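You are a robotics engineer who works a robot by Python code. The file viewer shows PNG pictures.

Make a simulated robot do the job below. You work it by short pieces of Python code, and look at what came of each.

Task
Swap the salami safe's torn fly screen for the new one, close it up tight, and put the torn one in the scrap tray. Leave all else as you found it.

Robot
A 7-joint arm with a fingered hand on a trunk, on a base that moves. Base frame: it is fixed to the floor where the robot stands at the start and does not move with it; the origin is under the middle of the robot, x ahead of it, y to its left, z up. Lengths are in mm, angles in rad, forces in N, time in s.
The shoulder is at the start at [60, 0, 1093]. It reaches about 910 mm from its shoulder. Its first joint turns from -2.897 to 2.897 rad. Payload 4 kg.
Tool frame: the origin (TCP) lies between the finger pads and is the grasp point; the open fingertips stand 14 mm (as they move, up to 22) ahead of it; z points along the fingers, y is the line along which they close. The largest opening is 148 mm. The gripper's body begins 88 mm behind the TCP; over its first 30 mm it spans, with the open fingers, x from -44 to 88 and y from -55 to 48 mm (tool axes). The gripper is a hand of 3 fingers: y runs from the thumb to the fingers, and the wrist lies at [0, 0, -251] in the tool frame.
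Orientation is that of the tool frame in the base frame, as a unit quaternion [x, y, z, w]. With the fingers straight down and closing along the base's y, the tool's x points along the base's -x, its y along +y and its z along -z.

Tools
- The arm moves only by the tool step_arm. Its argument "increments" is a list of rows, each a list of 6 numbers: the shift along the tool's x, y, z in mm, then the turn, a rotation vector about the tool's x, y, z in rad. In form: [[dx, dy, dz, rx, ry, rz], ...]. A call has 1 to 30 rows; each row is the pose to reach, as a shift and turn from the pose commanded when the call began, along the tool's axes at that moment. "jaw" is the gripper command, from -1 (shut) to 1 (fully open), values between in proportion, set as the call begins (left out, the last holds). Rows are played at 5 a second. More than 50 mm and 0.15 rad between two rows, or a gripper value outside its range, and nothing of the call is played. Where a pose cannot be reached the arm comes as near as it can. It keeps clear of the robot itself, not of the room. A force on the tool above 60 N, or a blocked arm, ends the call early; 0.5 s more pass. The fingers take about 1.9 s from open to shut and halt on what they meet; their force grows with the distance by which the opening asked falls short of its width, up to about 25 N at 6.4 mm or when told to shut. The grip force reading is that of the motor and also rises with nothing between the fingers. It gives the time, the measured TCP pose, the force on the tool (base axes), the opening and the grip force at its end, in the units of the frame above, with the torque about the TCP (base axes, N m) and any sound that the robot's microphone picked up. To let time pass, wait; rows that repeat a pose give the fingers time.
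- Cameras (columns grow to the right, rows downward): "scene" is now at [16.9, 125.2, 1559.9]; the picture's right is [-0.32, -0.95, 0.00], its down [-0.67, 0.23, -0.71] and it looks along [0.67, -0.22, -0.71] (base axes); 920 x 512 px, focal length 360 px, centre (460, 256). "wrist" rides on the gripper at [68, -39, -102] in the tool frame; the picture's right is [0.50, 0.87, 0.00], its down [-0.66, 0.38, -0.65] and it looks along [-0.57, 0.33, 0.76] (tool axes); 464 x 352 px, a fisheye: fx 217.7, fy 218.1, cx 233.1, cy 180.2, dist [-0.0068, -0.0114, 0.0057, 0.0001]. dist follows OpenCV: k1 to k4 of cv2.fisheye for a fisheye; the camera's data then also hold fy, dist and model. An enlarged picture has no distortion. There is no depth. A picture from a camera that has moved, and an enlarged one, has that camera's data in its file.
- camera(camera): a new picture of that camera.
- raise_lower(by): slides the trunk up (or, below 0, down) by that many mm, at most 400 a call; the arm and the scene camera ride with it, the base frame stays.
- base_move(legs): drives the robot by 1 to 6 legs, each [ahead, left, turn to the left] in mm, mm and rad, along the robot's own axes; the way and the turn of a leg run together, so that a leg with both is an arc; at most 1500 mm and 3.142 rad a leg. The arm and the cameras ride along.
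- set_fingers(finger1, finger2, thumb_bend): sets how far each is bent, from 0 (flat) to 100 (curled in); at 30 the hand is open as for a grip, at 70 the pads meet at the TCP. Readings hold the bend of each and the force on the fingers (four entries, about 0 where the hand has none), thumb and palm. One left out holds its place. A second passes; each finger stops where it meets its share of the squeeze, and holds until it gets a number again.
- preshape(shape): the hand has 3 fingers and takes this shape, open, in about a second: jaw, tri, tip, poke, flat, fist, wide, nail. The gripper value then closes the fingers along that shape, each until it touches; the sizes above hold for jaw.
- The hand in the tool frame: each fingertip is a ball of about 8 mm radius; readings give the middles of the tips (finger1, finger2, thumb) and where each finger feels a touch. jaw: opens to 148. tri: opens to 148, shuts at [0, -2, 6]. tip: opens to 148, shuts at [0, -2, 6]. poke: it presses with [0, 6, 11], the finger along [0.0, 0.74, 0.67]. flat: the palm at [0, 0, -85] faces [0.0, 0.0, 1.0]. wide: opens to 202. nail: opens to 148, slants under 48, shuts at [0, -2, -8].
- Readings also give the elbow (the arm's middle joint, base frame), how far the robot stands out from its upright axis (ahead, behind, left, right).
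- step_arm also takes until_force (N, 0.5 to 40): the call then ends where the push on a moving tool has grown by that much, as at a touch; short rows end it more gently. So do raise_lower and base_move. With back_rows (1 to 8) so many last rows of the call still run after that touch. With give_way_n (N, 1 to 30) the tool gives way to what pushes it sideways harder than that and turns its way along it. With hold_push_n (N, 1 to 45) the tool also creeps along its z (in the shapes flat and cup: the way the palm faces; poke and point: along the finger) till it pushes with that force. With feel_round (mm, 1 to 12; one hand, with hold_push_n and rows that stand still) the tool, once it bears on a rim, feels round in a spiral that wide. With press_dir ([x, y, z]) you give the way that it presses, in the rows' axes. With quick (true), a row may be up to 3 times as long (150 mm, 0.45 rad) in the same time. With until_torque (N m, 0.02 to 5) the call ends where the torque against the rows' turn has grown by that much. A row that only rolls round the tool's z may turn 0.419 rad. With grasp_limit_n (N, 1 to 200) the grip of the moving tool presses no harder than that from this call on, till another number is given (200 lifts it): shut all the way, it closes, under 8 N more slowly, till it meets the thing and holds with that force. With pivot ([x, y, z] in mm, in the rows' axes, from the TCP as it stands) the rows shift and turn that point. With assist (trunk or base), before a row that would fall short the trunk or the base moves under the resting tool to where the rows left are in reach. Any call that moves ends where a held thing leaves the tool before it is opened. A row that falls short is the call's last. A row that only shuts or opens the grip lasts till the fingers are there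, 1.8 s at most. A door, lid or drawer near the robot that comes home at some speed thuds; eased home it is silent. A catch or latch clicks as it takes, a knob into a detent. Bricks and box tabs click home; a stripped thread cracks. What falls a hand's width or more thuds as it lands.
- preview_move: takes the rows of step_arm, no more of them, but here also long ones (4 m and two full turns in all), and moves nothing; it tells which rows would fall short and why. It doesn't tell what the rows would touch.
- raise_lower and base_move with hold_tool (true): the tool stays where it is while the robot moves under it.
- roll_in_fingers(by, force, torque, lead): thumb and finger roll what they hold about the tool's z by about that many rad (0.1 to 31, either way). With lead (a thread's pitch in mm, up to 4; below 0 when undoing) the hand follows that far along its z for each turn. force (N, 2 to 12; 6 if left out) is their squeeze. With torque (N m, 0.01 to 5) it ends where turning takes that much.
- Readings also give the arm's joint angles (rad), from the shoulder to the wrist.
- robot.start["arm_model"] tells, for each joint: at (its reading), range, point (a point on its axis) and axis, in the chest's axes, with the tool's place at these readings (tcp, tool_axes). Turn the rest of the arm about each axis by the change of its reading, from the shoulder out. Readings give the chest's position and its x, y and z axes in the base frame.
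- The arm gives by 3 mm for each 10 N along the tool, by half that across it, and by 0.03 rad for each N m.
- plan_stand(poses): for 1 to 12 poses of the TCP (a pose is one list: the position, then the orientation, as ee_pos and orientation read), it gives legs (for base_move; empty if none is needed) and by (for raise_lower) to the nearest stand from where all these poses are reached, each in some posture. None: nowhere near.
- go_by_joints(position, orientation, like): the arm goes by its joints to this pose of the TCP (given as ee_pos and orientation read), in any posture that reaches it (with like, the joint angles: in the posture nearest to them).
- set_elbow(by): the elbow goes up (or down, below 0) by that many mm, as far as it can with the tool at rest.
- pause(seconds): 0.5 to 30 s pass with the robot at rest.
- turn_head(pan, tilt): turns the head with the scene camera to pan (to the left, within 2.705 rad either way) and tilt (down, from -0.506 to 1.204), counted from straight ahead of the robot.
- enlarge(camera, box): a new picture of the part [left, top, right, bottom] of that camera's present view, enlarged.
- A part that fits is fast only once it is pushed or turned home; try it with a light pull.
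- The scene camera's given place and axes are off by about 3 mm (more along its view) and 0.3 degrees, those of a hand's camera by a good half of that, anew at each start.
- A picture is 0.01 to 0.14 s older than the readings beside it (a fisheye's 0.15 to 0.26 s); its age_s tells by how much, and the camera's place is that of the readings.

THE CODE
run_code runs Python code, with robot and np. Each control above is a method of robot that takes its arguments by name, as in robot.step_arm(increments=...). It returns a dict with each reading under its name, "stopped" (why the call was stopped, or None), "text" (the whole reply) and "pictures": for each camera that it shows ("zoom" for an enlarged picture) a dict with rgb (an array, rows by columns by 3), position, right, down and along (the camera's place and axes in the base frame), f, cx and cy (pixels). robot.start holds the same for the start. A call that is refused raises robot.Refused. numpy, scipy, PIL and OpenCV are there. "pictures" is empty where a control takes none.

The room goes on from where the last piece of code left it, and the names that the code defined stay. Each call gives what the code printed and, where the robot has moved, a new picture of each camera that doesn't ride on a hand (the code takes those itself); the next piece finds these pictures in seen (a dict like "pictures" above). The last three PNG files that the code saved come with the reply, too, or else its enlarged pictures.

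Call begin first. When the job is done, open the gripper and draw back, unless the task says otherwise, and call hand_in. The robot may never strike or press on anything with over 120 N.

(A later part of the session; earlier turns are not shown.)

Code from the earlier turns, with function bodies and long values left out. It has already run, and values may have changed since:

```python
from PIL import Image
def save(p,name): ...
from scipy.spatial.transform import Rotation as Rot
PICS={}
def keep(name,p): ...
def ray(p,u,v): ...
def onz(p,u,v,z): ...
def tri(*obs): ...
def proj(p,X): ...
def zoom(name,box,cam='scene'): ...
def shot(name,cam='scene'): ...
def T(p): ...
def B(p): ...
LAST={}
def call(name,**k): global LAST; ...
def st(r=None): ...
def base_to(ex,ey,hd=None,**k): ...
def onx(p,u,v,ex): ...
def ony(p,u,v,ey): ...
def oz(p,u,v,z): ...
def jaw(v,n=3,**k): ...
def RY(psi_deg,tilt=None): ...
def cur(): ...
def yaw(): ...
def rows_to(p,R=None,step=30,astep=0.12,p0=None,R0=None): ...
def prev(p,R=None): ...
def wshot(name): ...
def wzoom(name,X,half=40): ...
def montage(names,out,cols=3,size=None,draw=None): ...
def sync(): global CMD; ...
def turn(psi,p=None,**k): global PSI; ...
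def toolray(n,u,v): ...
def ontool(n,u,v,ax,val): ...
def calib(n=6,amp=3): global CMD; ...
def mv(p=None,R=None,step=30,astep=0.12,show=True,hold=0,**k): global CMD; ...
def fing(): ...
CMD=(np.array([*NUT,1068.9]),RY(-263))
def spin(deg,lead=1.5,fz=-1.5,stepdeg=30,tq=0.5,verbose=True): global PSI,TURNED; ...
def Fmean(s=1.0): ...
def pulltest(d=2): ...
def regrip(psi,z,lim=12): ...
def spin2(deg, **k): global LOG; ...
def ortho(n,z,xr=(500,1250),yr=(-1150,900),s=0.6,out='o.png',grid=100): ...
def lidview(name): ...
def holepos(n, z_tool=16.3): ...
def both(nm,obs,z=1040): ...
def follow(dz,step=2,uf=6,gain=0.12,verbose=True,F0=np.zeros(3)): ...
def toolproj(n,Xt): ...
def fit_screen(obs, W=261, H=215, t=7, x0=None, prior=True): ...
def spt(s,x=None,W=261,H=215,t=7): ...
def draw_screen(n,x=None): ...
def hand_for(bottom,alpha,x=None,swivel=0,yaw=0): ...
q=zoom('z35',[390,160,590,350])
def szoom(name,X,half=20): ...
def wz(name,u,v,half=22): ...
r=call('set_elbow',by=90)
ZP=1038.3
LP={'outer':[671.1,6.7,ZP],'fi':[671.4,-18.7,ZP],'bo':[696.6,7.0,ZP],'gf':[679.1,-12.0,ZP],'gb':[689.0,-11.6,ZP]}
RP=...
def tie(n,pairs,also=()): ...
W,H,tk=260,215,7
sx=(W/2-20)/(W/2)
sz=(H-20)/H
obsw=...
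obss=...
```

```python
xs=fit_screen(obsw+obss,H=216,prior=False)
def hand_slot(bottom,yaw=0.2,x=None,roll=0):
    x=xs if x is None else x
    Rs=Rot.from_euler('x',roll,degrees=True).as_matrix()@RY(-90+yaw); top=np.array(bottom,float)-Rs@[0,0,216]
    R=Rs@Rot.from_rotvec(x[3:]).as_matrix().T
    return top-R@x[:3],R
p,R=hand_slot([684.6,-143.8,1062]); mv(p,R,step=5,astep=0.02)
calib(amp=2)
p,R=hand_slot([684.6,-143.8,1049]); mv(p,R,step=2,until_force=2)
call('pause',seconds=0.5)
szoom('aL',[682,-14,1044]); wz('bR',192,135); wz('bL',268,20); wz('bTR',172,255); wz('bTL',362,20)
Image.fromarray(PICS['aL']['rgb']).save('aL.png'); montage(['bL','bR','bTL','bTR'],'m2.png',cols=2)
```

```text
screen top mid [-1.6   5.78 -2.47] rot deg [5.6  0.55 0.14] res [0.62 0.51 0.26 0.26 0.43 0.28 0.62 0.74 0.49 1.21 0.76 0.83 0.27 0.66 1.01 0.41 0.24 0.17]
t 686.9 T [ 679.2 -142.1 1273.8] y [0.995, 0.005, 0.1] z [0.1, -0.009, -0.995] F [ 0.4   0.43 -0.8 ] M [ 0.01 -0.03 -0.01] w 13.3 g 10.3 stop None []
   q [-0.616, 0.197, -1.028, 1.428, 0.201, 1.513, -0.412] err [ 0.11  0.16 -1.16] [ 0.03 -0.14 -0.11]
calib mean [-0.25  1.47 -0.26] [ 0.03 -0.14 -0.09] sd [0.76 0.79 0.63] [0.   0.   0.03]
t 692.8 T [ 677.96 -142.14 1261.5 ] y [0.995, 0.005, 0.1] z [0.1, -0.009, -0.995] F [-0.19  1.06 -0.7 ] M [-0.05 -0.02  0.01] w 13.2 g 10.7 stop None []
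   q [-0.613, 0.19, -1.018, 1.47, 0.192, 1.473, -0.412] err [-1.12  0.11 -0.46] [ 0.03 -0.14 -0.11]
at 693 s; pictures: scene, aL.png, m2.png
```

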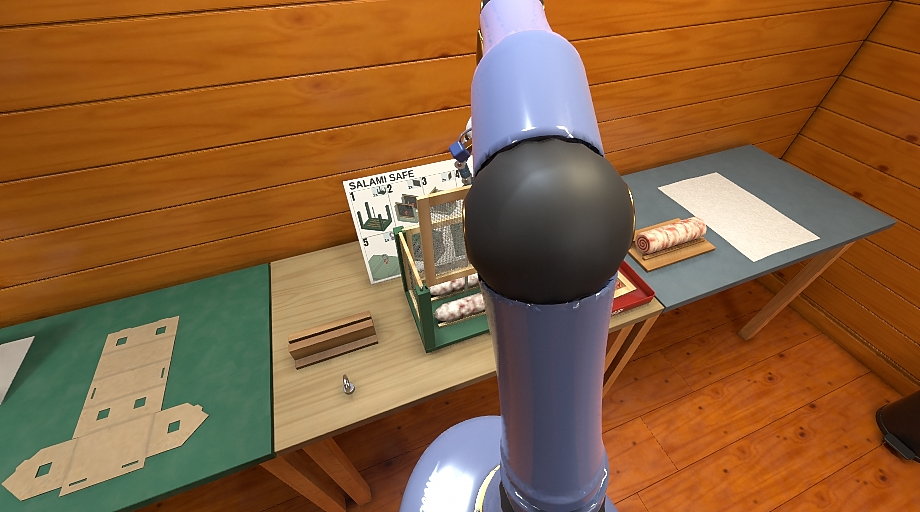

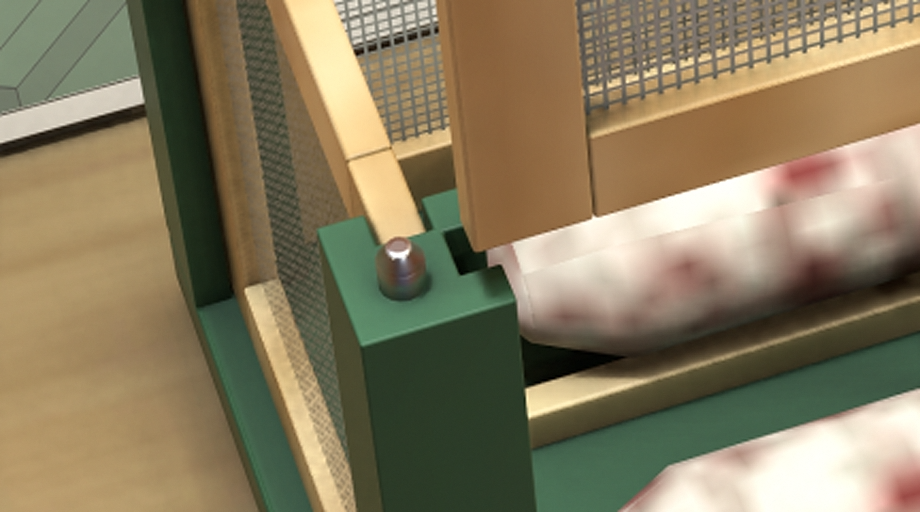

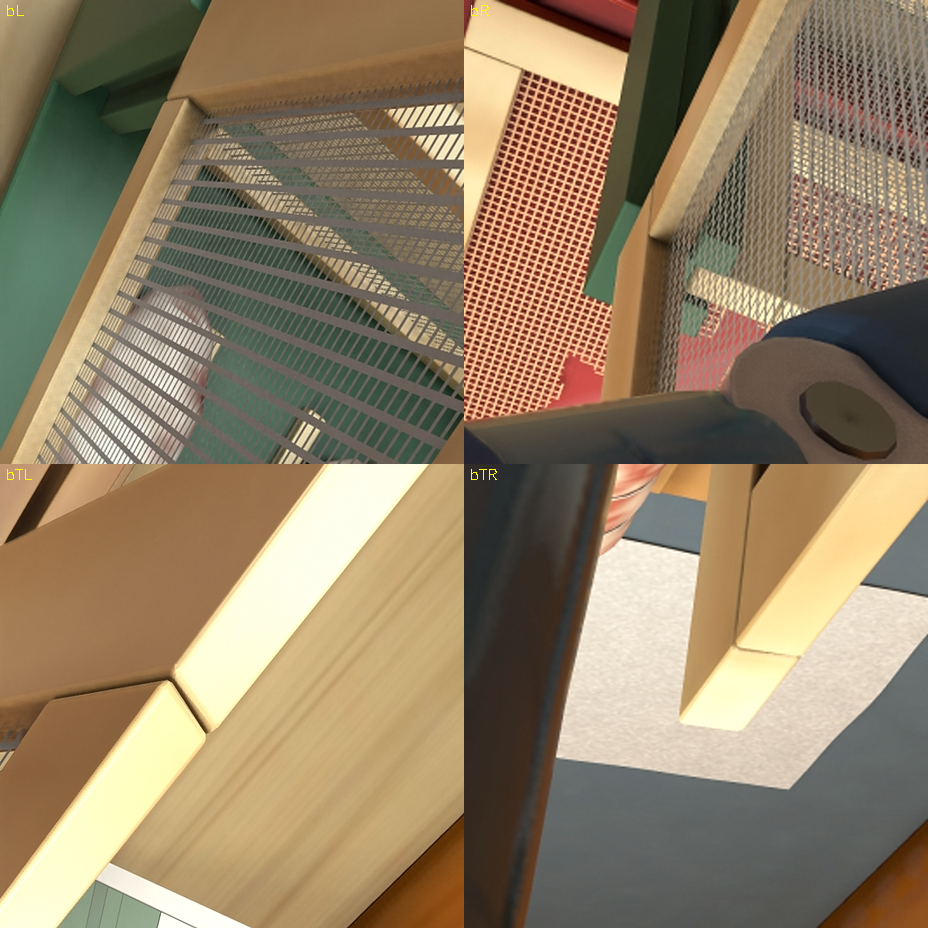

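```python
tie('aL',[(LP['outer'],(362,349)),(LP['fi'],(515,300)),(LP['bo'],(318,229)),(LP['gf'],(460,276)),(LP['gb'],(443,231))])
obsw=[('bTR',(-1,-1,0),215,257),('bTR',(-1,1,0),277,268),('bTR',(-sx,-1,0),273,182),('bTR',(-sx,1,0),336,193),
('bTL',(sx,-1,0),172,214),('bTL',(sx,1,0),210,272),('bL',(sx,-1,1),165,101),('bL',(sx,-1,sz),187,98),('bR',(-sx,-1,1),189,186),('bR',(-sx,-1,sz),186,236),('bR',(-1,-1,1),157,255)]
obss=[('aL',(1,-1,1),475,251),('aL',(sx,-1,1),595,217),('aL',(sx,-1,sz),590,137)]
for oo in (obsw,obsw+obss):
    xs=fit_screen(oo,H=216,prior=False)
    P,R=cur(); print('   bottom L,R',P+R@spt((1,0,1),xs,260,216),P+R@spt((-1,0,1),xs,260,216))
print('R post in wrist',oz('bR',121,293,ZP),RP['outer'],oz('bR',161,202,ZP),RP['fi'])
print('L corner from scene at z',[oz('aL',475,251,z) for z in (1047,1049,1051)])
```

```text
aL offs [[5.0, -17.0], [4.0, -20.0], [7.0, -20.0], [4.0, -20.0], [7.0, -20.0]]
screen top mid [-3.18  6.4  -1.75] rot deg [ 7.    0.67 -0.14] res [0.33 0.27 0.16 0.17 0.13 0.26 0.08 0.31 0.95 0.33 0.9 ]
   bottom L,R [ 678.47  -14.75 1048.29] [ 680.15 -274.74 1047.63]
screen top mid [-2.95  6.39 -1.76] rot deg [ 6.99  0.66 -0.12] res [0.3  0.31 0.16 0.22 0.1  0.27 0.27 0.49 1.09 0.2  0.77 0.4  0.53 0.74]
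   bottom L,R [ 678.51  -14.57 1048.26] [ 680.11 -274.56 1047.66]
R post in wrist [ 674.79 -292.64 1038.3 ] [672.8, -294.6, 1038.3] [ 674.28 -267.91 1038.3 ] [672.6, -269.2, 1038.3]
L corner from scene at z [array([ 676.42,  -14.06, 1047.  ]), array([ 674.82,  -13.71, 1049.  ]), array([ 673.23,  -13.36, 1051.  ])]
at 693 s; pictures: none, as the robot has not moved
```

```python
p,R=hand_slot([686.0,-143.3,1044],yaw=0.2); mv(p,R,step=2,astep=0.01,until_force=2)
call('pause',seconds=0.7)
szoom('aL',[682,-14,1044]); wz('bR',192,135); wz('bL',268,20); wz('bTR',172,255); wz('bTL',362,20)
Image.fromarray(PICS['aL']['rgb']).save('aL.png'); montage(['bL','bR','bTL','bTR'],'m2.png',cols=2)
```

```text
t 694.2 T [ 679.07 -141.25 1256.8 ] y [0.993, 0.005, 0.12] z [0.12, -0.008, -0.993] F [-0.13  0.33 -1.1 ] M [-0.01 -0.03  0.01] w 13.2 g 10.8 stop None []
   q [-0.63, 0.169, -1.016, 1.503, 0.183, 1.435, -0.4] err [-0.81 -0.87 -0.65] [0.17 0.11 0.16]
at 695 s; pictures: scene, aL.png, m2.png
```

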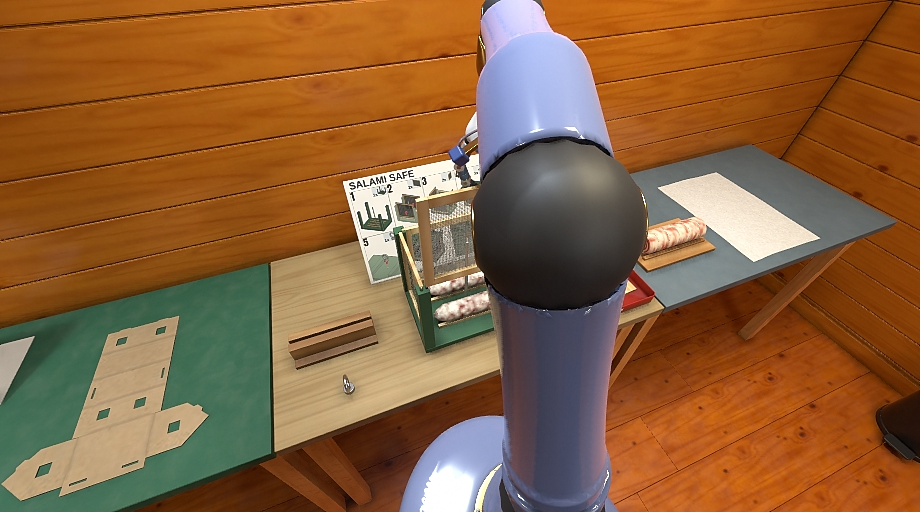

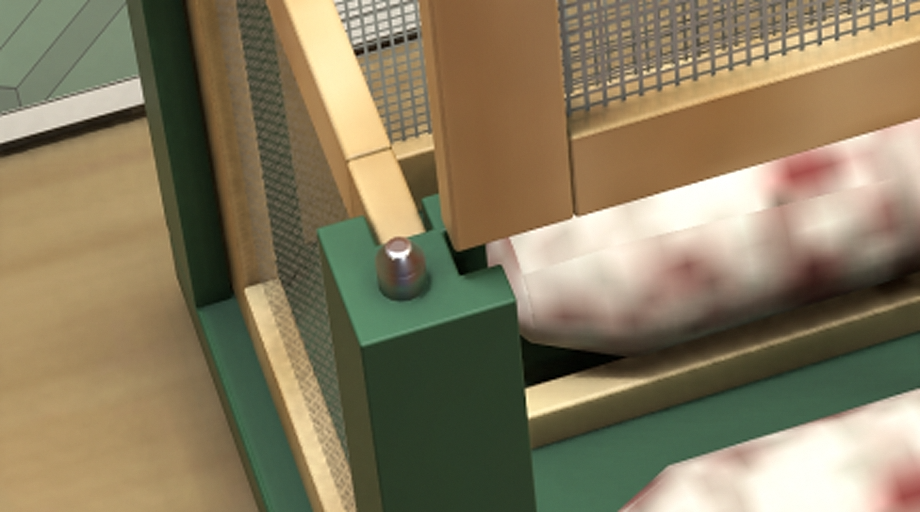

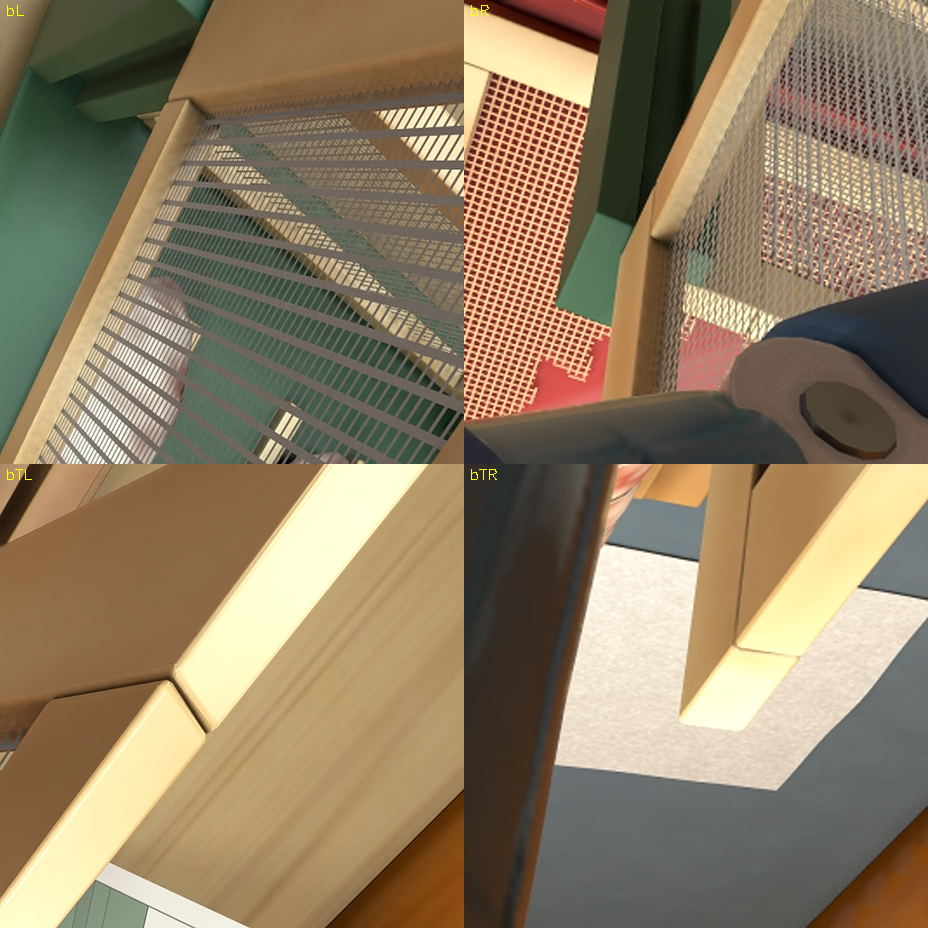

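```python
tie('aL',[(LP['outer'],(362,349)),(LP['fi'],(515,300)),(LP['bo'],(318,229)),(LP['gf'],(460,276)),(LP['gb'],(443,231))])
P,R=cur(); bl,br=P+R@spt((1,-1,1),xs,260,216),P+R@spt((-1,-1,1),xs,260,216); print('front bottom corners',bl,br)
o1,o2=oz('bR',92,308,ZP),oz('bR',133,211,ZP); print('R post in wrist',o1,RP['outer'],o2,RP['fi'])
print('R corner wrist',oz('bR',157,255,br[2]))
print('L corner from scene at z',[oz('aL',455,251,z) for z in (1042,1043.5,1045)])
print('want L front corner',(680.6,-13.7),'R',(681.6,-273.7))
```

```text
aL offs [[5.0, -17.0], [5.0, -19.0], [7.0, -19.0], [4.0, -19.0], [7.0, -20.0]]
front bottom corners [ 680.53  -14.06 1043.37] [ 682.14 -274.06 1043.32]
R post in wrist [ 672.13 -292.94 1038.3 ] [672.8, -294.6, 1038.3] [ 671.47 -266.84 1038.3 ] [672.6, -269.2, 1038.3]
R corner wrist [ 678.65 -271.3  1043.32]
L corner from scene at z [array([ 681.53,  -11.88, 1042.  ]), array([ 680.34,  -11.63, 1043.5 ]), array([ 679.14,  -11.37, 1045.  ])]
want L front corner (680.6, -13.7) R (681.6, -273.7)
at 695 s; pictures: none, as the robot has not moved
```

```python
p,R=hand_slot([687.3,-144.5,1044],yaw=0.5); mv(p,R,step=1,astep=0.01,show=False)
F0=Fmean()[0]; print(F0)
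r=mv(CMD[0]+[0,0,-14],step=1,until_force=2.0); print(Fmean()); fing()
szoom('aL',[682,-14,1044]); wz('bR',192,135); wz('bL',268,20)
Image.fromarray(PICS['aL']['rgb']).save('aL.png'); montage(['bL','bR'],'m2.png',cols=2)
```

```text
[ 0.02  0.61 -0.1 ]
t 699.9 T [ 679.28 -141.7  1242.4 ] y [0.993, 0.005, 0.118] z [0.118, -0.009, -0.993] F [0.24 0.66 0.1 ] M [ 0.01 -0.   -0.03] w 13.3 g 10.9 stop None []
   q [-0.63, 0.169, -1.011, 1.546, 0.183, 1.393, -0.403] err [-1.88 -0.09 -1.05] [ 0.1   0.2  -0.14]
(array([ 0.43,  0.11, -1.7 ]), array([ 0.01, -0.01, -0.01]))
   tips [[21.9, 13.7, 4.4], [-22.4, 14.3, 6.5], [-0.4, -4.7, 3.0]] ff [5.4, 5.2, 0.1, 0.1, 10.5, 0.0] touch [[22.5, 8.9, 5.2], [-21.7, 8.2, 4.7], [0.1, -0.5, 3.8]]
at 701 s; pictures: scene, aL.png, m2.png
```

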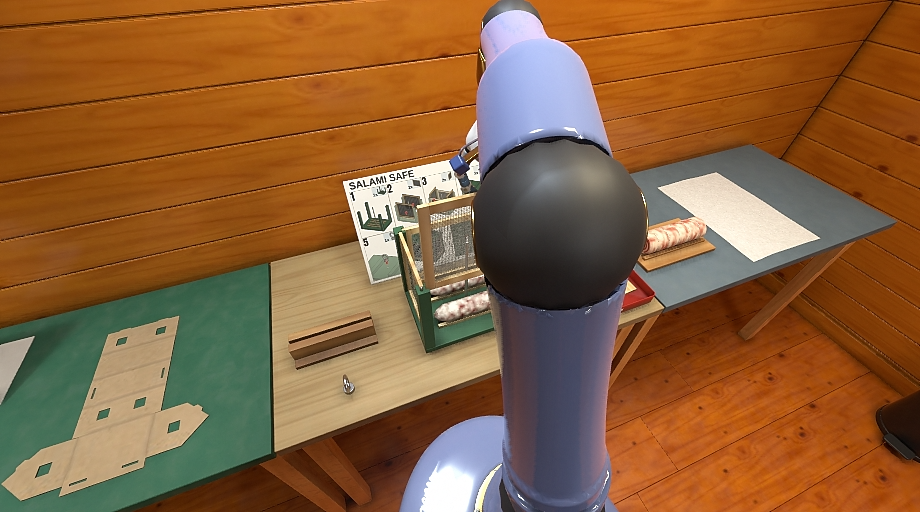

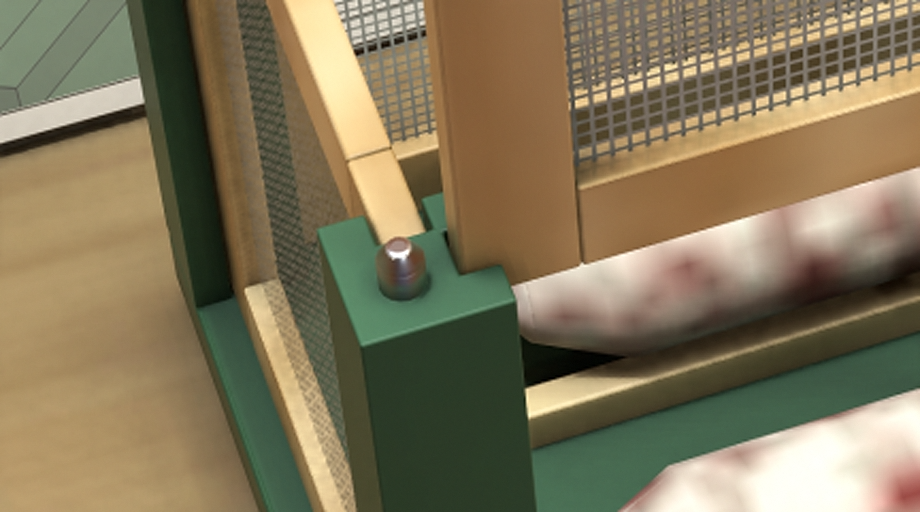

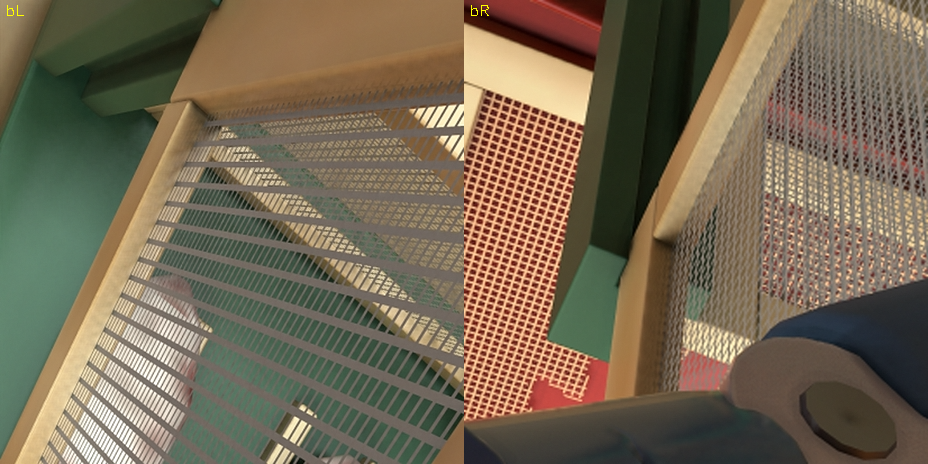

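```python
for dz in [-15,-25,-30,-30,-30,-30,-30]:
    if follow(dz,step=4,uf=3.0): break
fing(); wshot('w36');
```

```text
cmd [ 681.16 -141.61 1228.45] at [ 680.16 -141.89 1228.  ] F [-0.86  0.28 -0.3 ] M [ 0.02 -0.    0.01] w 13.3 None
cmd [ 681.16 -141.61 1203.45] at [ 679.53 -142.47 1202.9 ] F [ 0.82  0.03 -0.5 ] M [-0.01 -0.01 -0.02] w 13.3 None
cmd [ 681.16 -141.61 1173.45] at [ 680.24 -140.99 1173.  ] F [ 0.25 -0.26 -1.6 ] M [ 0.02  0.02 -0.01] w 13.3 None
cmd [ 681.16 -141.61 1143.45] at [ 681.04 -141.56 1142.6 ] F [-0.2  -0.47  0.6 ] M [ 0.01 -0.01  0.  ] w 13.3 None
cmd [ 681.16 -141.61 1113.45] at [ 680.25 -142.42 1113.4 ] F [ 0.56 -0.73 -0.7 ] M [-0.01  0.02  0.02] w 13.3 None
cmd [ 681.16 -141.61 1083.45] at [ 681.43 -142.66 1081.5 ] F [ 0.91  0.42 -2.3 ] M [ 0.01 -0.02 -0.03] w 13.3 None
cmd [ 681.16 -141.61 1053.45] at [ 682.62 -140.87 1053.6 ] F [-0.82  0.48 -0.8 ] M [ 0.02 -0.   -0.02] w 13.3 None
   tips [[21.9, 13.7, 4.4], [-22.4, 14.3, 6.5], [-0.4, -4.7, 3.0]] ff [5.2, 5.3, 0.0, 0.1, 10.4, 0.0] touch [[22.4, 7.6, 4.6], [-22.4, 8.0, 5.4], [0.1, 0.5, 3.9]]
at 718 s; pictures: scene, w36.png
```

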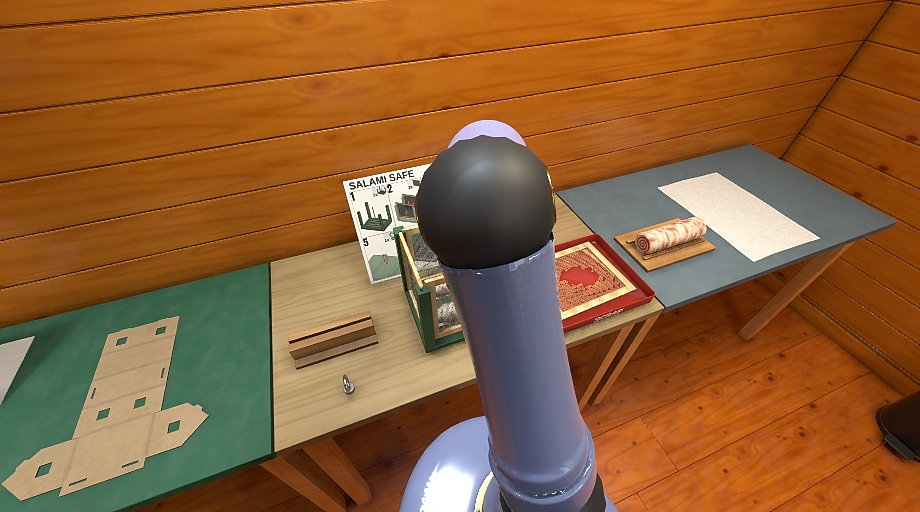

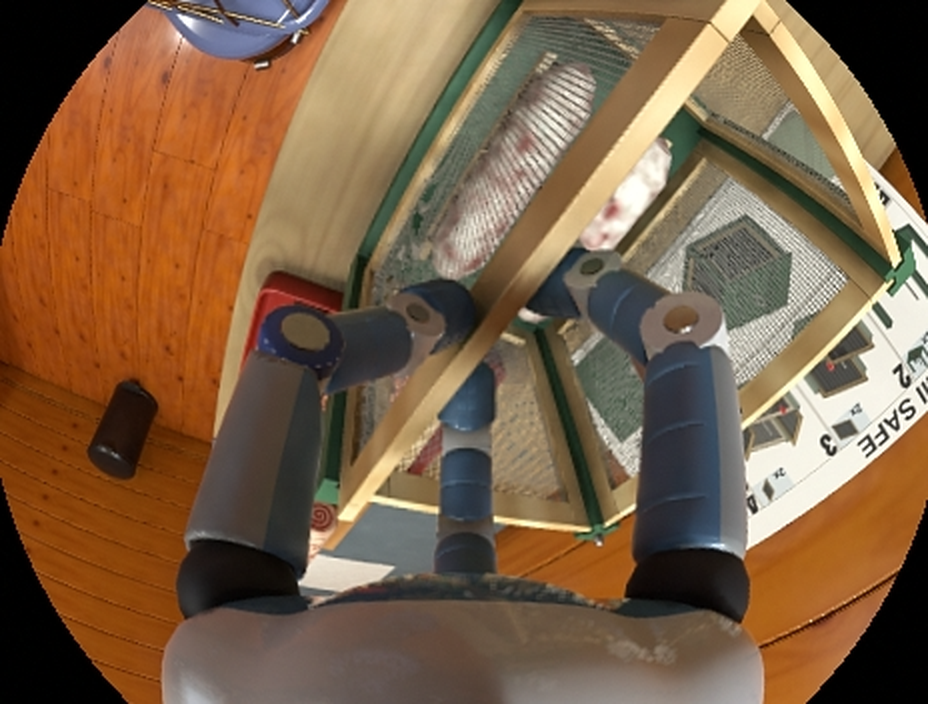

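```python
r=mv(CMD[0]+[0,0,-24],step=1.2,until_force=3.5); print(Fmean()); fing()
if r['stopped'] and CMD[0][2]<1039:
    call('set_fingers',finger1=55,finger2=55,thumb_bend=55); call('pause',seconds=1); fing()
    mv(CMD[0]+[0,0,60],step=8)
    PSI=-90
    jaw(1,4)
    names=[]
    for i,(p,psi) in enumerate([([690,-260,1130],-60),([720,-130,1150],20),([700,10,1130],0)]):
        turn(psi,p,show=False); call('pause',seconds=0.6)
        for nm,X in (('L',[682,-12,1040]),('R',[682,-272,1040])):
            if (i,nm) in [(0,'R'),(1,'L'),(2,'L'),(0,'L')] and wzoom(f'q{i}{nm}',X,30) is not None: names.append(f'q{i}{nm}')
        if i==1: wshot('w37')
    montage(names,'m.png',cols=2)
```

```text
t 722.5 T [ 680.18 -141.28 1031.8 ] y [0.993, 0.002, 0.121] z [0.121, -0.01, -0.993] F [-0.31 -0.04 -0.6 ] M [-0.02 -0.03  0.01] w 13.3 g 11.1 stop stopped in row 20: the force on the tool changed by as much as was asked; the commanded pose now lies on the row's line, as far along as the tool got []
   q [-0.454, 0.372, -0.831, 2.004, 0.428, 0.806, -0.625] err [-0.97  0.33  0.  ] [ 0.09  0.04 -0.3 ]
(array([ 0.69, -0.14, -0.7 ]), array([0.  , 0.  , 0.02]))
   tips [[21.9, 13.7, 4.4], [-22.4, 14.3, 6.5], [-0.4, -4.7, 3.0]] ff [5.5, 5.5, 0.0, 0.1, 11.1, 0.1] touch [[22.2, 7.8, 4.3], [-21.6, 8.9, 4.9], [0.9, 0.6, 3.9]]
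   tips [[31.2, 19.4, 6.0], [-30.7, 18.2, 6.2], [-0.2, -34.9, 6.4]] ff [0.0, 0.1, 0.0, 0.0, 0.1, 0.0] touch None
t 728.2 T [ 679.95 -142.87 1092.2 ] y [0.993, 0.004, 0.119] z [0.119, -0.006, -0.993] F [-0.18 -0.37  0.2 ] M [-0.03 -0.03 -0.03] w 47.4 g 0.0 stop None []
   q [-0.511, 0.272, -0.885, 1.915, 0.3, 0.956, -0.52] err [-1.2  -1.26  0.4 ] [ 0.26  0.19 -0.13]
at 738 s; pictures: scene, w37.png, m.png
```

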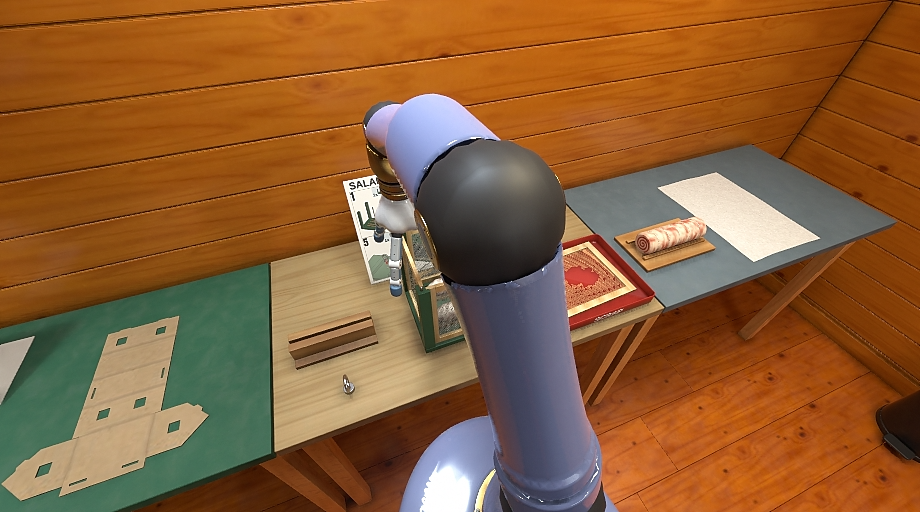

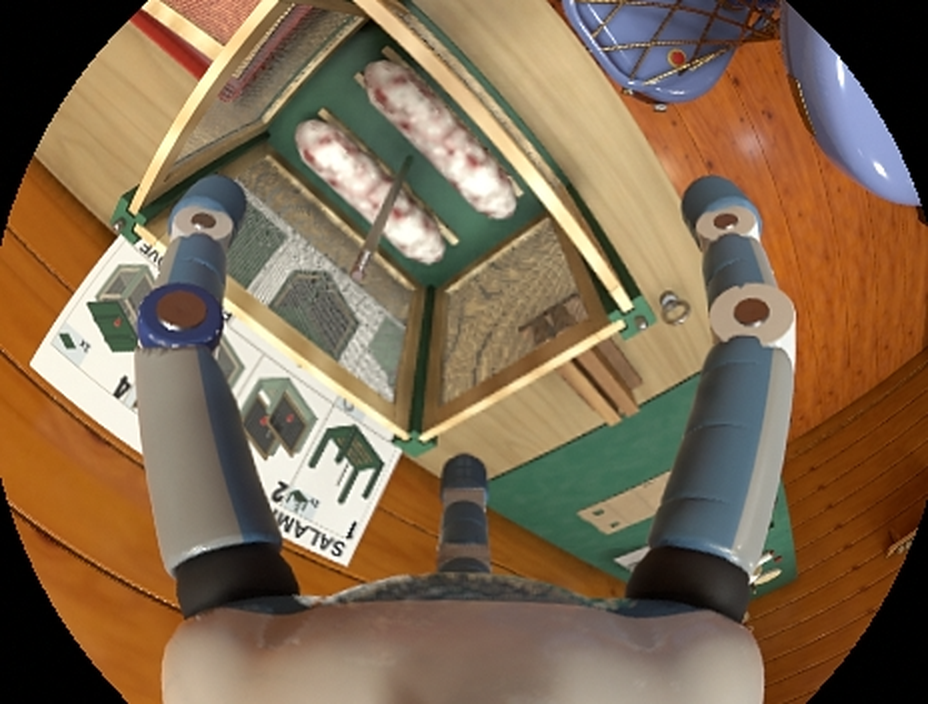

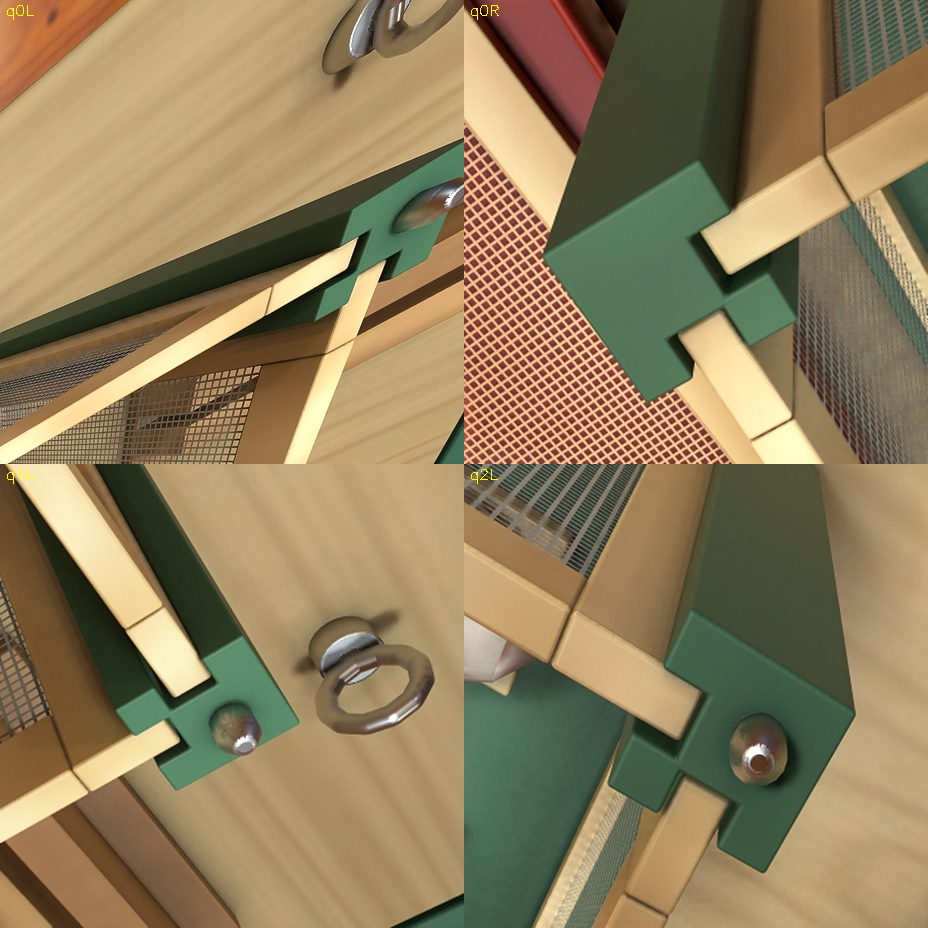

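```python
names=[]
for i,(p,psi) in enumerate([([760,-60,1150],40),([810,-230,1150],-40),([810,-230,1150],-120),([760,-80,1150],-220)]):
    turn(psi,p,show=False); call('pause',seconds=0.6)
    for nm,X in (('A',[681.5,-2.5,1045]),('C',[782,-142.5,1061]),('B',[882,-282.5,1045])):
        if wzoom(f'r{i}{nm}',X,20) is not None: names.append(f'r{i}{nm}')
montage(names,'m.png',cols=4)
```

```text
at 750 s; pictures: scene, m.png
```

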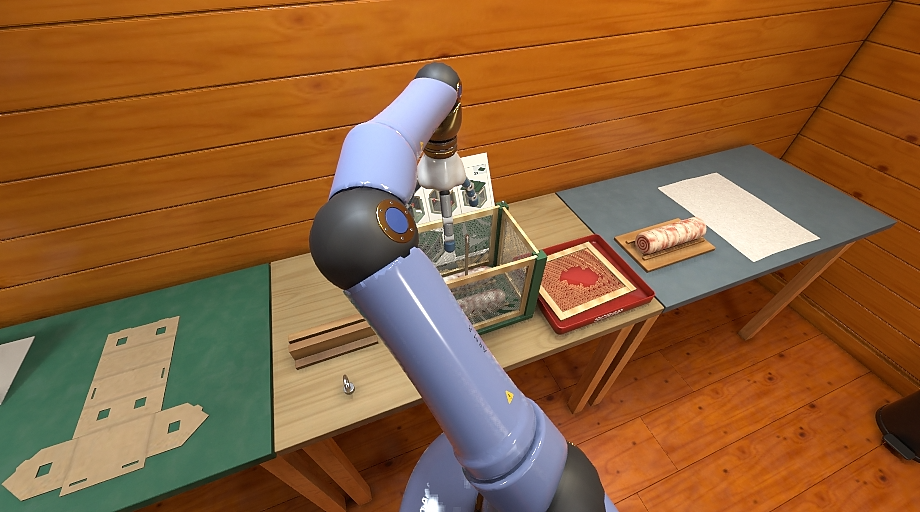

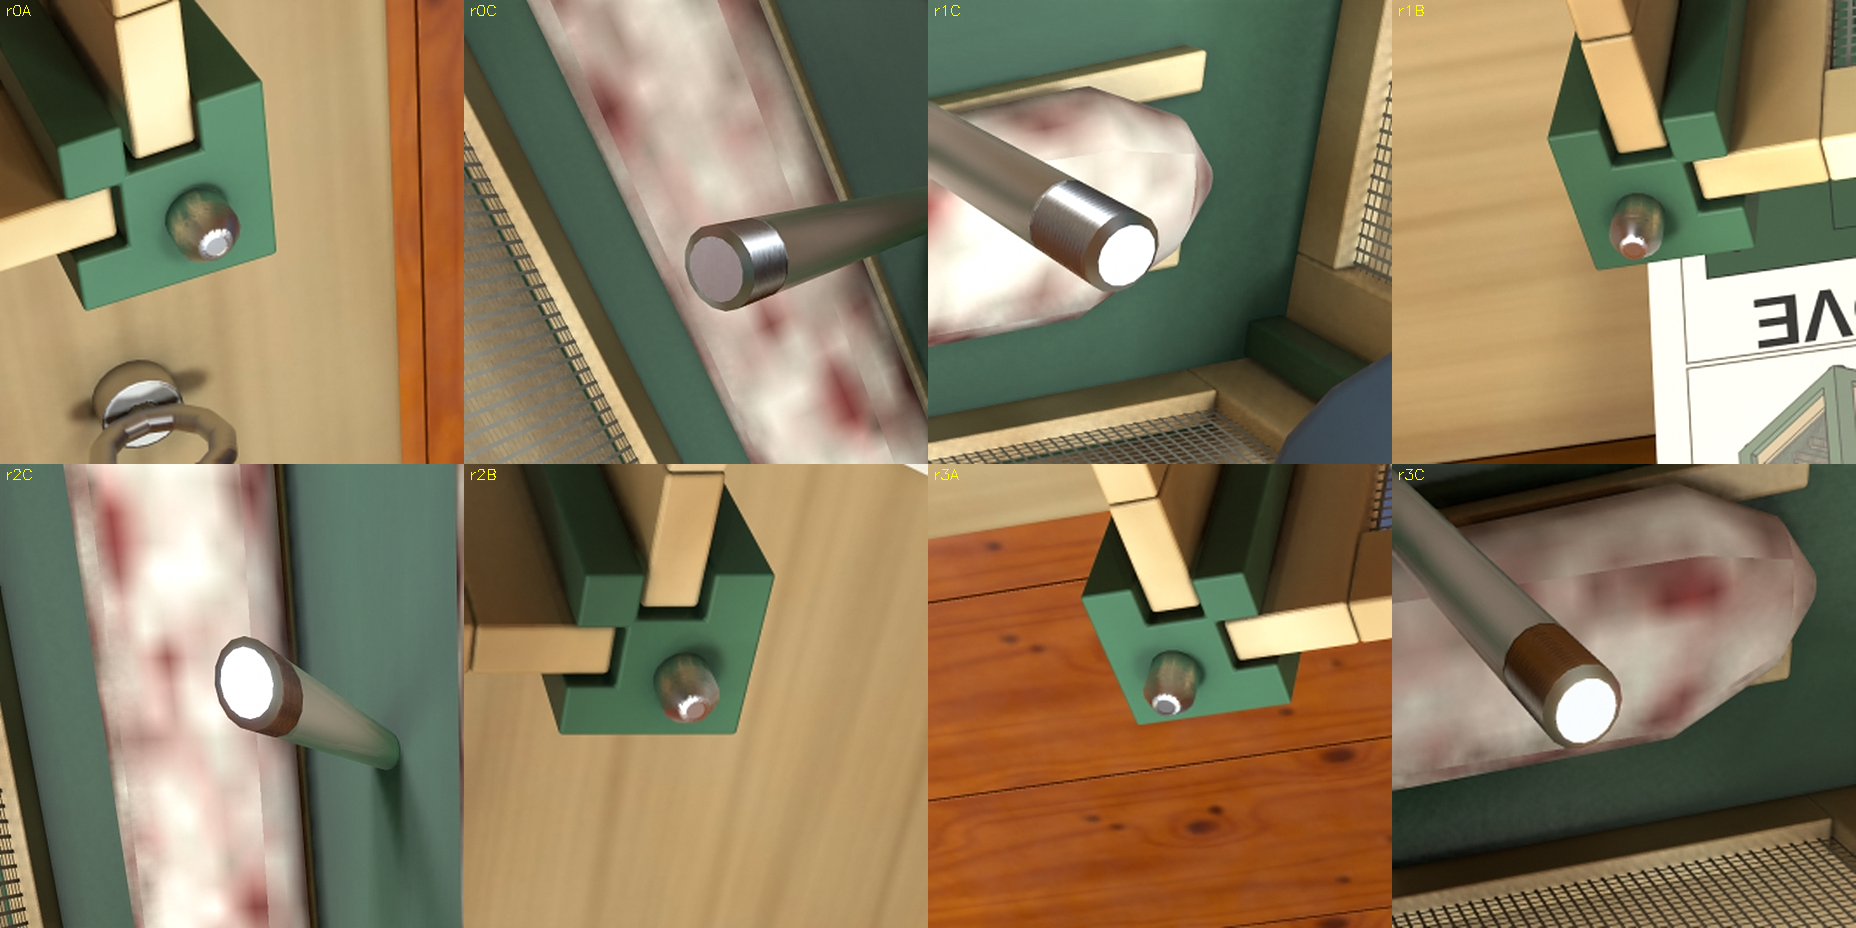

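```python
both('A',[('r0A',216,243),('r3A',237,242),('q1L',245,282),('q2L',295,299)],1046)
both('B',[('r1B',241,250),('r2B',230,246)],1046)
both('C',[('r0C',252,269),('r1C',198,255),('r2C',247,219),('r3C',193,246)],1060)
turn(0,[700,-20,1150],show=False)
r=call('base_move',legs=[[0,990,0]]); print(T(r['chest position']),r['robot x, y, heading'],r['stopped']); sync()
call('turn_head',pan=0.15,tilt=0.85)
mv([722,1120,1000],RY(0),jaw=0.2)
mv([722,1120,890]); call('pause',seconds=0.6)
names=[]
LC=np.array([722,1108.5,812])
for nm,X in (('A',LC+[-100,140,0]),('C',LC),('B',LC+[100,-140,0])):
    if wzoom(f's{nm}',X,25) is not None: names.append(f's{nm}')
montage(names,'m.png',cols=3); wshot('w38');
```

```text
A [ 681.32   -2.73 1045.5 ] [0.5, 0.7, 0.8, 0.5] | on z: [[681.7, -2.5], [681.4, -2.2], [680.9, -4.1], [681.4, -3.3]]
B [ 881.16 -280.78 1049.89] [0.4, 0.4] | on z: [[884.4, -282.3], [882.3, -282.8]]
C [ 782.38 -142.31 1058.23] [0.5, 0.5, 1.4, 1.2] | on z: [[782.4, -142.1], [782.4, -143.0], [782.0, -143.7], [782.7, -140.6]]
[ 220.85  937.86 1147.8 ] [25.6, 966.4, 0.188] None
t 766.2 T [ 723.16 1120.7  1002.8 ] y [0.002, 1.0, -0.002] z [0.002, -0.002, -1.0] F [ 1.1  -0.13 -0.3 ] M [ 0.01 -0.02  0.  ] w 88.4 g 0.1 stop None []
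   q [-0.759, 0.562, -0.464, 1.707, 0.298, 0.944, -1.407] err [1.16 0.7  2.8 ] [-0.13 -0.1  -0.09]
t 767.6 T [ 724.   1119.81  891.4 ] y [0.002, 1.0, -0.002] z [-0.0, -0.002, -1.0] F [0.12 0.08 0.3 ] M [0.02 0.02 0.  ] w 88.5 g 0.1 stop None []
   q [-0.674, 0.759, -0.353, 1.754, 0.377, 0.698, -1.468] err [ 2.   -0.19  1.4 ] [-0.11  0.01 -0.09]
at 769 s; pictures: scene, m.png, w38.png
```

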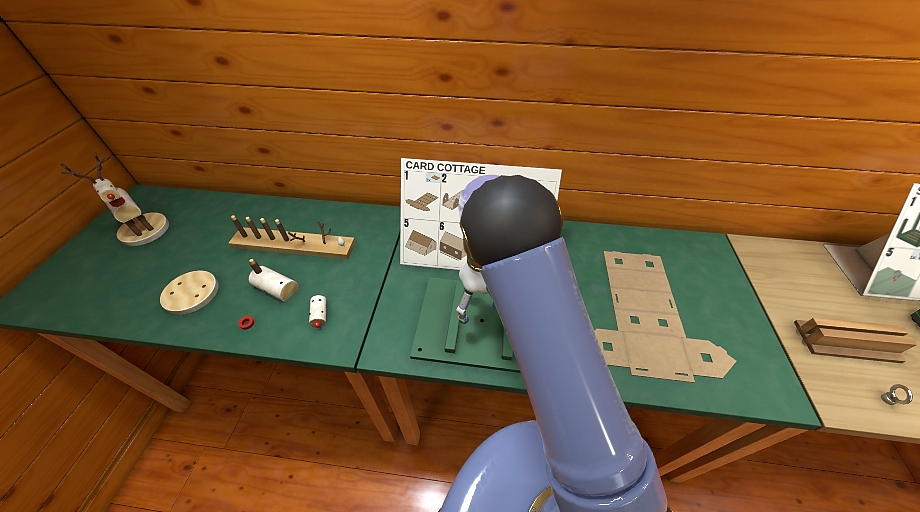

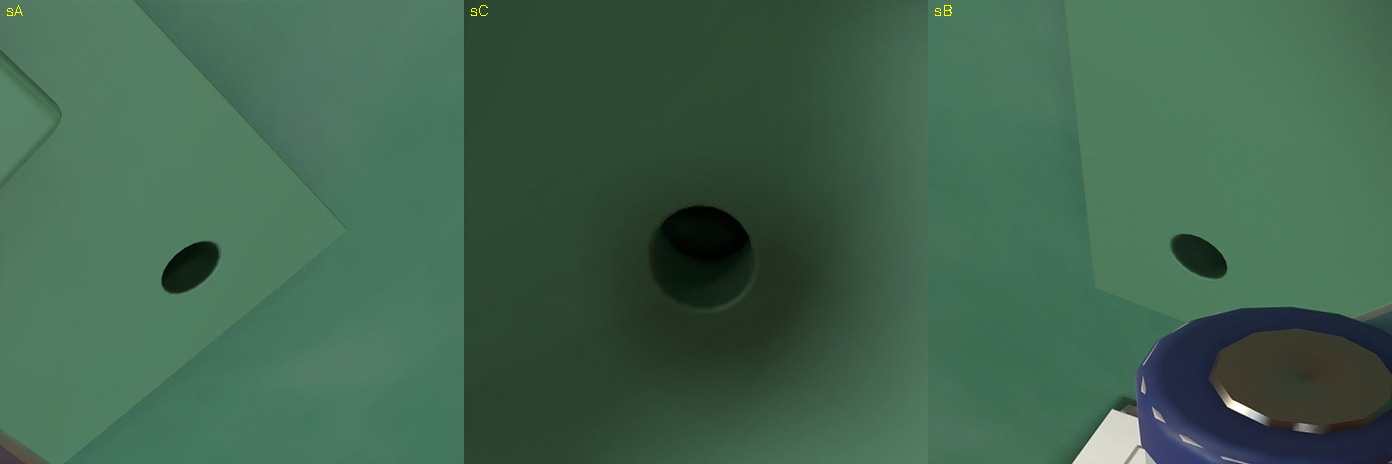

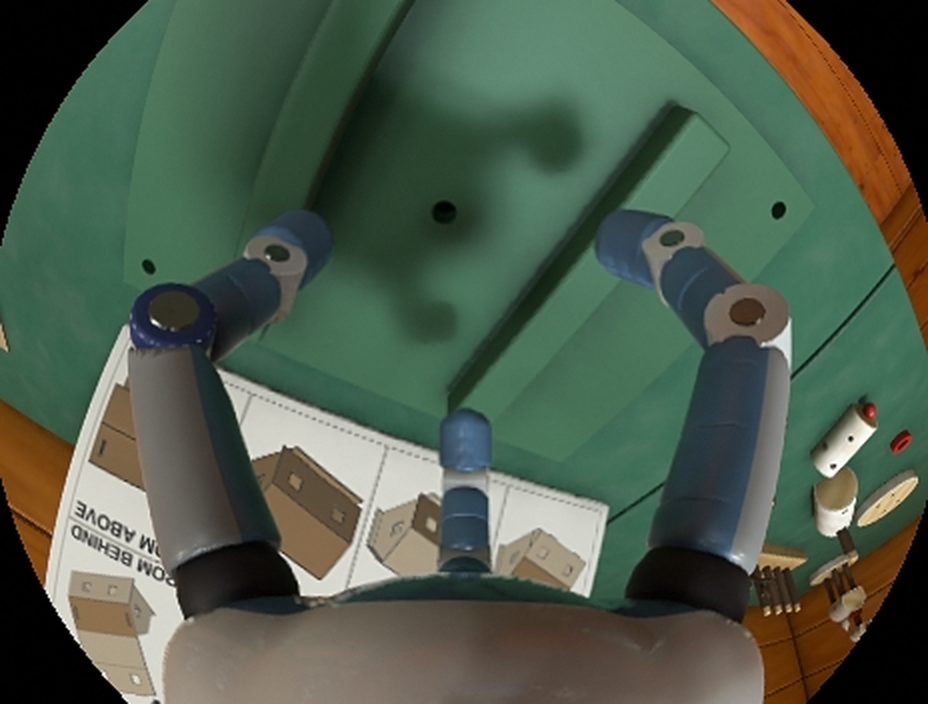

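```python
a,c,b=oz('sA',191,267,812),oz('sC',239,259,812),oz('sB',271,256,812); print(a,c,b,np.degrees(np.arctan2(a[1]-b[1],a[0]-b[0])-np.arctan2(280,-200)))
LC=(a+b+2*c)/4
calib()
mv([LC[0],LC[1]+12.5,850],step=8,until_force=3)
r=mv([LC[0],LC[1]+12.5,822],step=1.5,until_force=3); fing()
mv(CMD[0]+[0,0,0.7],show=False)
call('step_arm',increments=[[0]*6],grasp_limit_n=200)
for v in [0.38,0.48,0.56,0.63]:
    jaw(v,4); print(v,end=' '); st(); fing()
    if max(LAST['finger forces'])>34: break
```

```text
[ 623.11 1249.76  812.  ] [ 722.89 1109.48  812.  ] [821.98 969.28 812.  ] -0.19904066563979955
calib mean [ 0.62 -0.95  0.88] [-0.13 -0.1  -0.11] sd [0.49 0.24 0.64] [0.   0.   0.04]
t 774.7 T [ 723.81 1123.32  847.5 ] y [0.002, 1.0, -0.002] z [0.002, -0.002, -1.0] F [-0.53  0.42 -0.6 ] M [-0.03 -0.01 -0.01] w 88.5 g 0.1 stop None []
   q [-0.654, 0.852, -0.321, 1.737, 0.419, 0.621, -1.496] err [ 1.09  1.33 -2.5 ] [-0.13 -0.1  -0.09]
t 778.5 T [ 722.01 1123.49  828.3 ] y [0.002, 1.0, -0.0] z [0.002, -0.0, -1.0] F [-1.09 -0.79  1.1 ] M [-0.    0.03  0.01] w 88.5 g 0.0 stop stopped in row 16: the force on the tool changed by as much as was asked; the commanded pose now lies on the row's line, as far along as the tool got []
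   q [-0.639, 0.894, -0.298, 1.73, 0.428, 0.583, -1.503] err [-0.71  1.5   0.  ] [-0.01 -0.11 -0.09]
   tips [[46.2, 26.0, 5.4], [-44.4, 25.9, 5.7], [0.9, -52.7, 6.2]] ff [0.7, 0.2, 0.0, 0.1, 0.0, 0.0] touch [[46.2, 28.1, 14.9], None, None]
0.38 t 780.6 T [ 723.12 1122.45  829.6 ] y [0.002, 1.0, -0.002] z [0.002, -0.002, -1.0] F [-0.23  0.36 -0.5 ] M [-0.   -0.01  0.04] w 100.5 g 0.0 stop None []
   tips [[50.6, 29.2, 6.1], [-50.7, 29.9, 5.9], [0.5, -59.1, 6.1]] ff [0.0, 0.0, 0.1, 0.0, 0.1, 0.0] touch None
0.48 t 782.5 T [ 723.08 1122.76  829.8 ] y [0.004, 1.0, -0.002] z [0.002, -0.002, -1.0] F [0.4  1.45 0.9 ] M [-0.08 -0.   -0.03] w 107.2 g 0.0 stop None []
   tips [[54.1, 29.8, 6.3], [-54.2, 29.6, 6.1], [-0.5, -59.8, 5.2]] ff [3.1, 3.3, 0.0, 0.0, 7.9, 0.0] touch [[57.8, 40.1, -5.9], [-59.2, 39.7, -5.5], [-0.1, -69.2, -6.6]]
0.56 t 784.4 T [ 723.   1122.88  830.  ] y [0.002, 1.0, -0.004] z [0.002, -0.004, -1.0] F [0.09 1.92 1.5 ] M [-0.01 -0.06  0.  ] w 109.7 g 0.1 stop None []
   tips [[56.7, 30.0, 5.9], [-56.4, 29.5, 6.2], [0.6, -60.6, 6.6]] ff [9.9, 10.7, 0.0, 0.0, 22.9, 0.1] touch [[58.7, 40.3, -6.1], [-58.0, 40.6, -5.7], [0.0, -69.9, -5.5]]
0.63 t 790.2 T [ 723.84 1121.99  829.3 ] y [0.006, 1.0, -0.006] z [0.001, -0.006, -1.0] F [-0.49 -2.35  0.7 ] M [-0.21 -0.04 -0.06] w 112.4 g 0.0 stop None []
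   tips [[59.4, 33.9, 5.9], [-59.2, 34.6, 6.8], [0.2, -58.3, 6.1]] ff [20.3, 20.2, 0.1, 0.0, 38.3, 0.1] touch [[61.8, 43.0, -6.3], [-61.4, 43.6, -6.6], [-0.7, -67.4, -6.0]]
at 790 s; pictures: scene
```

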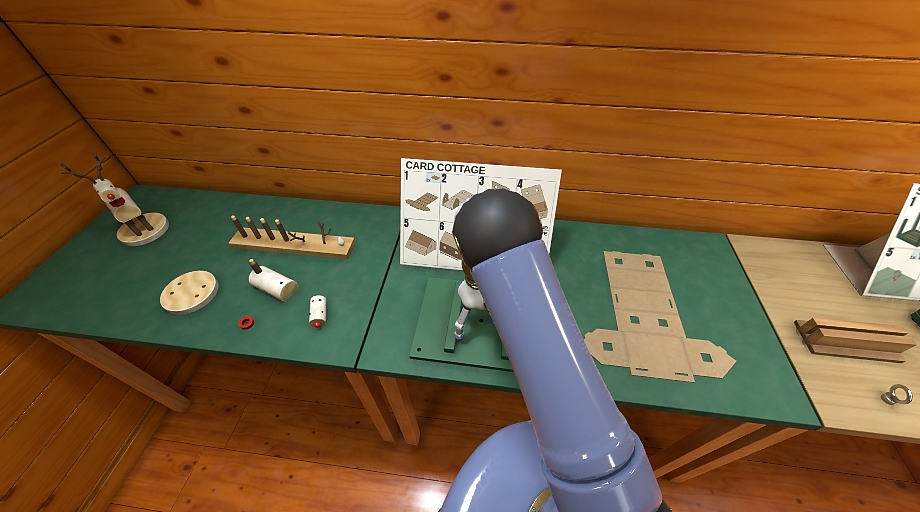

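```python
mv(CMD[0]+[0,0,10],step=2); print(Fmean()); fing()
mv([715,1122,1000],step=12)
mv([725,960,1125],step=12); fing()
if min(np.array(LAST['finger forces'])[[0,1,4]])>10:
    r=call('base_move',legs=[[0,-1090,0]]); print(T(r['chest position']),r['robot x, y, heading'],r['stopped']); sync(); st(); fing()
    call('turn_head',pan=-0.1,tilt=0.8)
    lidview('l5'); montage(['l5A','l5C','l5B'],'m.png')
```

```text
t 793.9 T [ 722.85 1123.11  838.1 ] y [0.002, 1.0, 0.0] z [0.0, 0.0, -1.0] F [-0.12 -0.08 -5.9 ] M [ 0.04 -0.01  0.  ] w 112.4 g 0.0 stop None []
   q [-0.642, 0.873, -0.304, 1.738, 0.421, 0.595, -1.497] err [ 0.13  1.12 -0.9 ] [-0.    0.   -0.09]
(array([-0.26, -0.25, -4.9 ]), array([ 0.04, -0.03, -0.01]))
   tips [[58.6, 35.3, 6.7], [-60.0, 35.4, 6.5], [0.1, -56.2, 5.8]] ff [18.5, 17.0, 0.0, 0.0, 34.9, 0.1] touch [[61.8, 43.3, -5.2], [-62.5, 42.9, -5.9], [0.2, -66.5, -4.2]]
t 798.2 T [ 715.75 1123.37  998.2 ] y [0.004, 1.0, 0.0] z [0.0, 0.0, -1.0] F [-0.57 -0.29 -5.3 ] M [0.05 0.01 0.02] w 113.0 g 0.1 stop None []
   q [-0.742, 0.545, -0.422, 1.737, 0.272, 0.918, -1.377] err [ 0.75  1.37 -1.8 ] [-0.    0.   -0.21]
t 802.3 T [ 726.16  961.93 1122.8 ] y [0.002, 1.0, 0.002] z [0.0, 0.002, -1.0] F [ 0.45  0.21 -4.9 ] M [ 0.07 -0.05  0.04] w 113.1 g 0.1 stop None []
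   q [-0.503, 0.325, -0.541, 1.663, 0.178, 1.204, -1.667] err [ 1.16  1.93 -2.2 ] [ 0.11 -0.01 -0.09]
   tips [[59.6, 33.8, 5.9], [-58.9, 34.2, 5.8], [0.7, -58.3, 5.4]] ff [16.0, 16.1, 0.0, 0.0, 31.8, 0.1] touch [[61.8, 42.9, -5.2], [-61.6, 43.4, -6.1], [0.5, -67.4, -5.2]]
[ 196.16 -172.56 1147.6 ] [226.2, -129.0, 0.18] None
t 810.4 T [ 699.11 -154.33 1122.9 ] y [0.014, 1.0, -0.0] z [0.002, -0.0, -1.0] F [ 0.29 -0.57 -4.9 ] M [ 0.05 -0.01 -0.01] w 112.4 g 0.1 stop None []
   tips [[59.6, 33.8, 5.9], [-58.9, 34.2, 5.8], [0.7, -58.3, 5.4]] ff [16.8, 16.5, 0.0, 0.0, 32.9, 0.0] touch [[61.8, 43.3, -4.9], [-62.4, 43.1, -6.4], [0.1, -67.4, -5.3]]
at 812 s; pictures: scene, m.png
```

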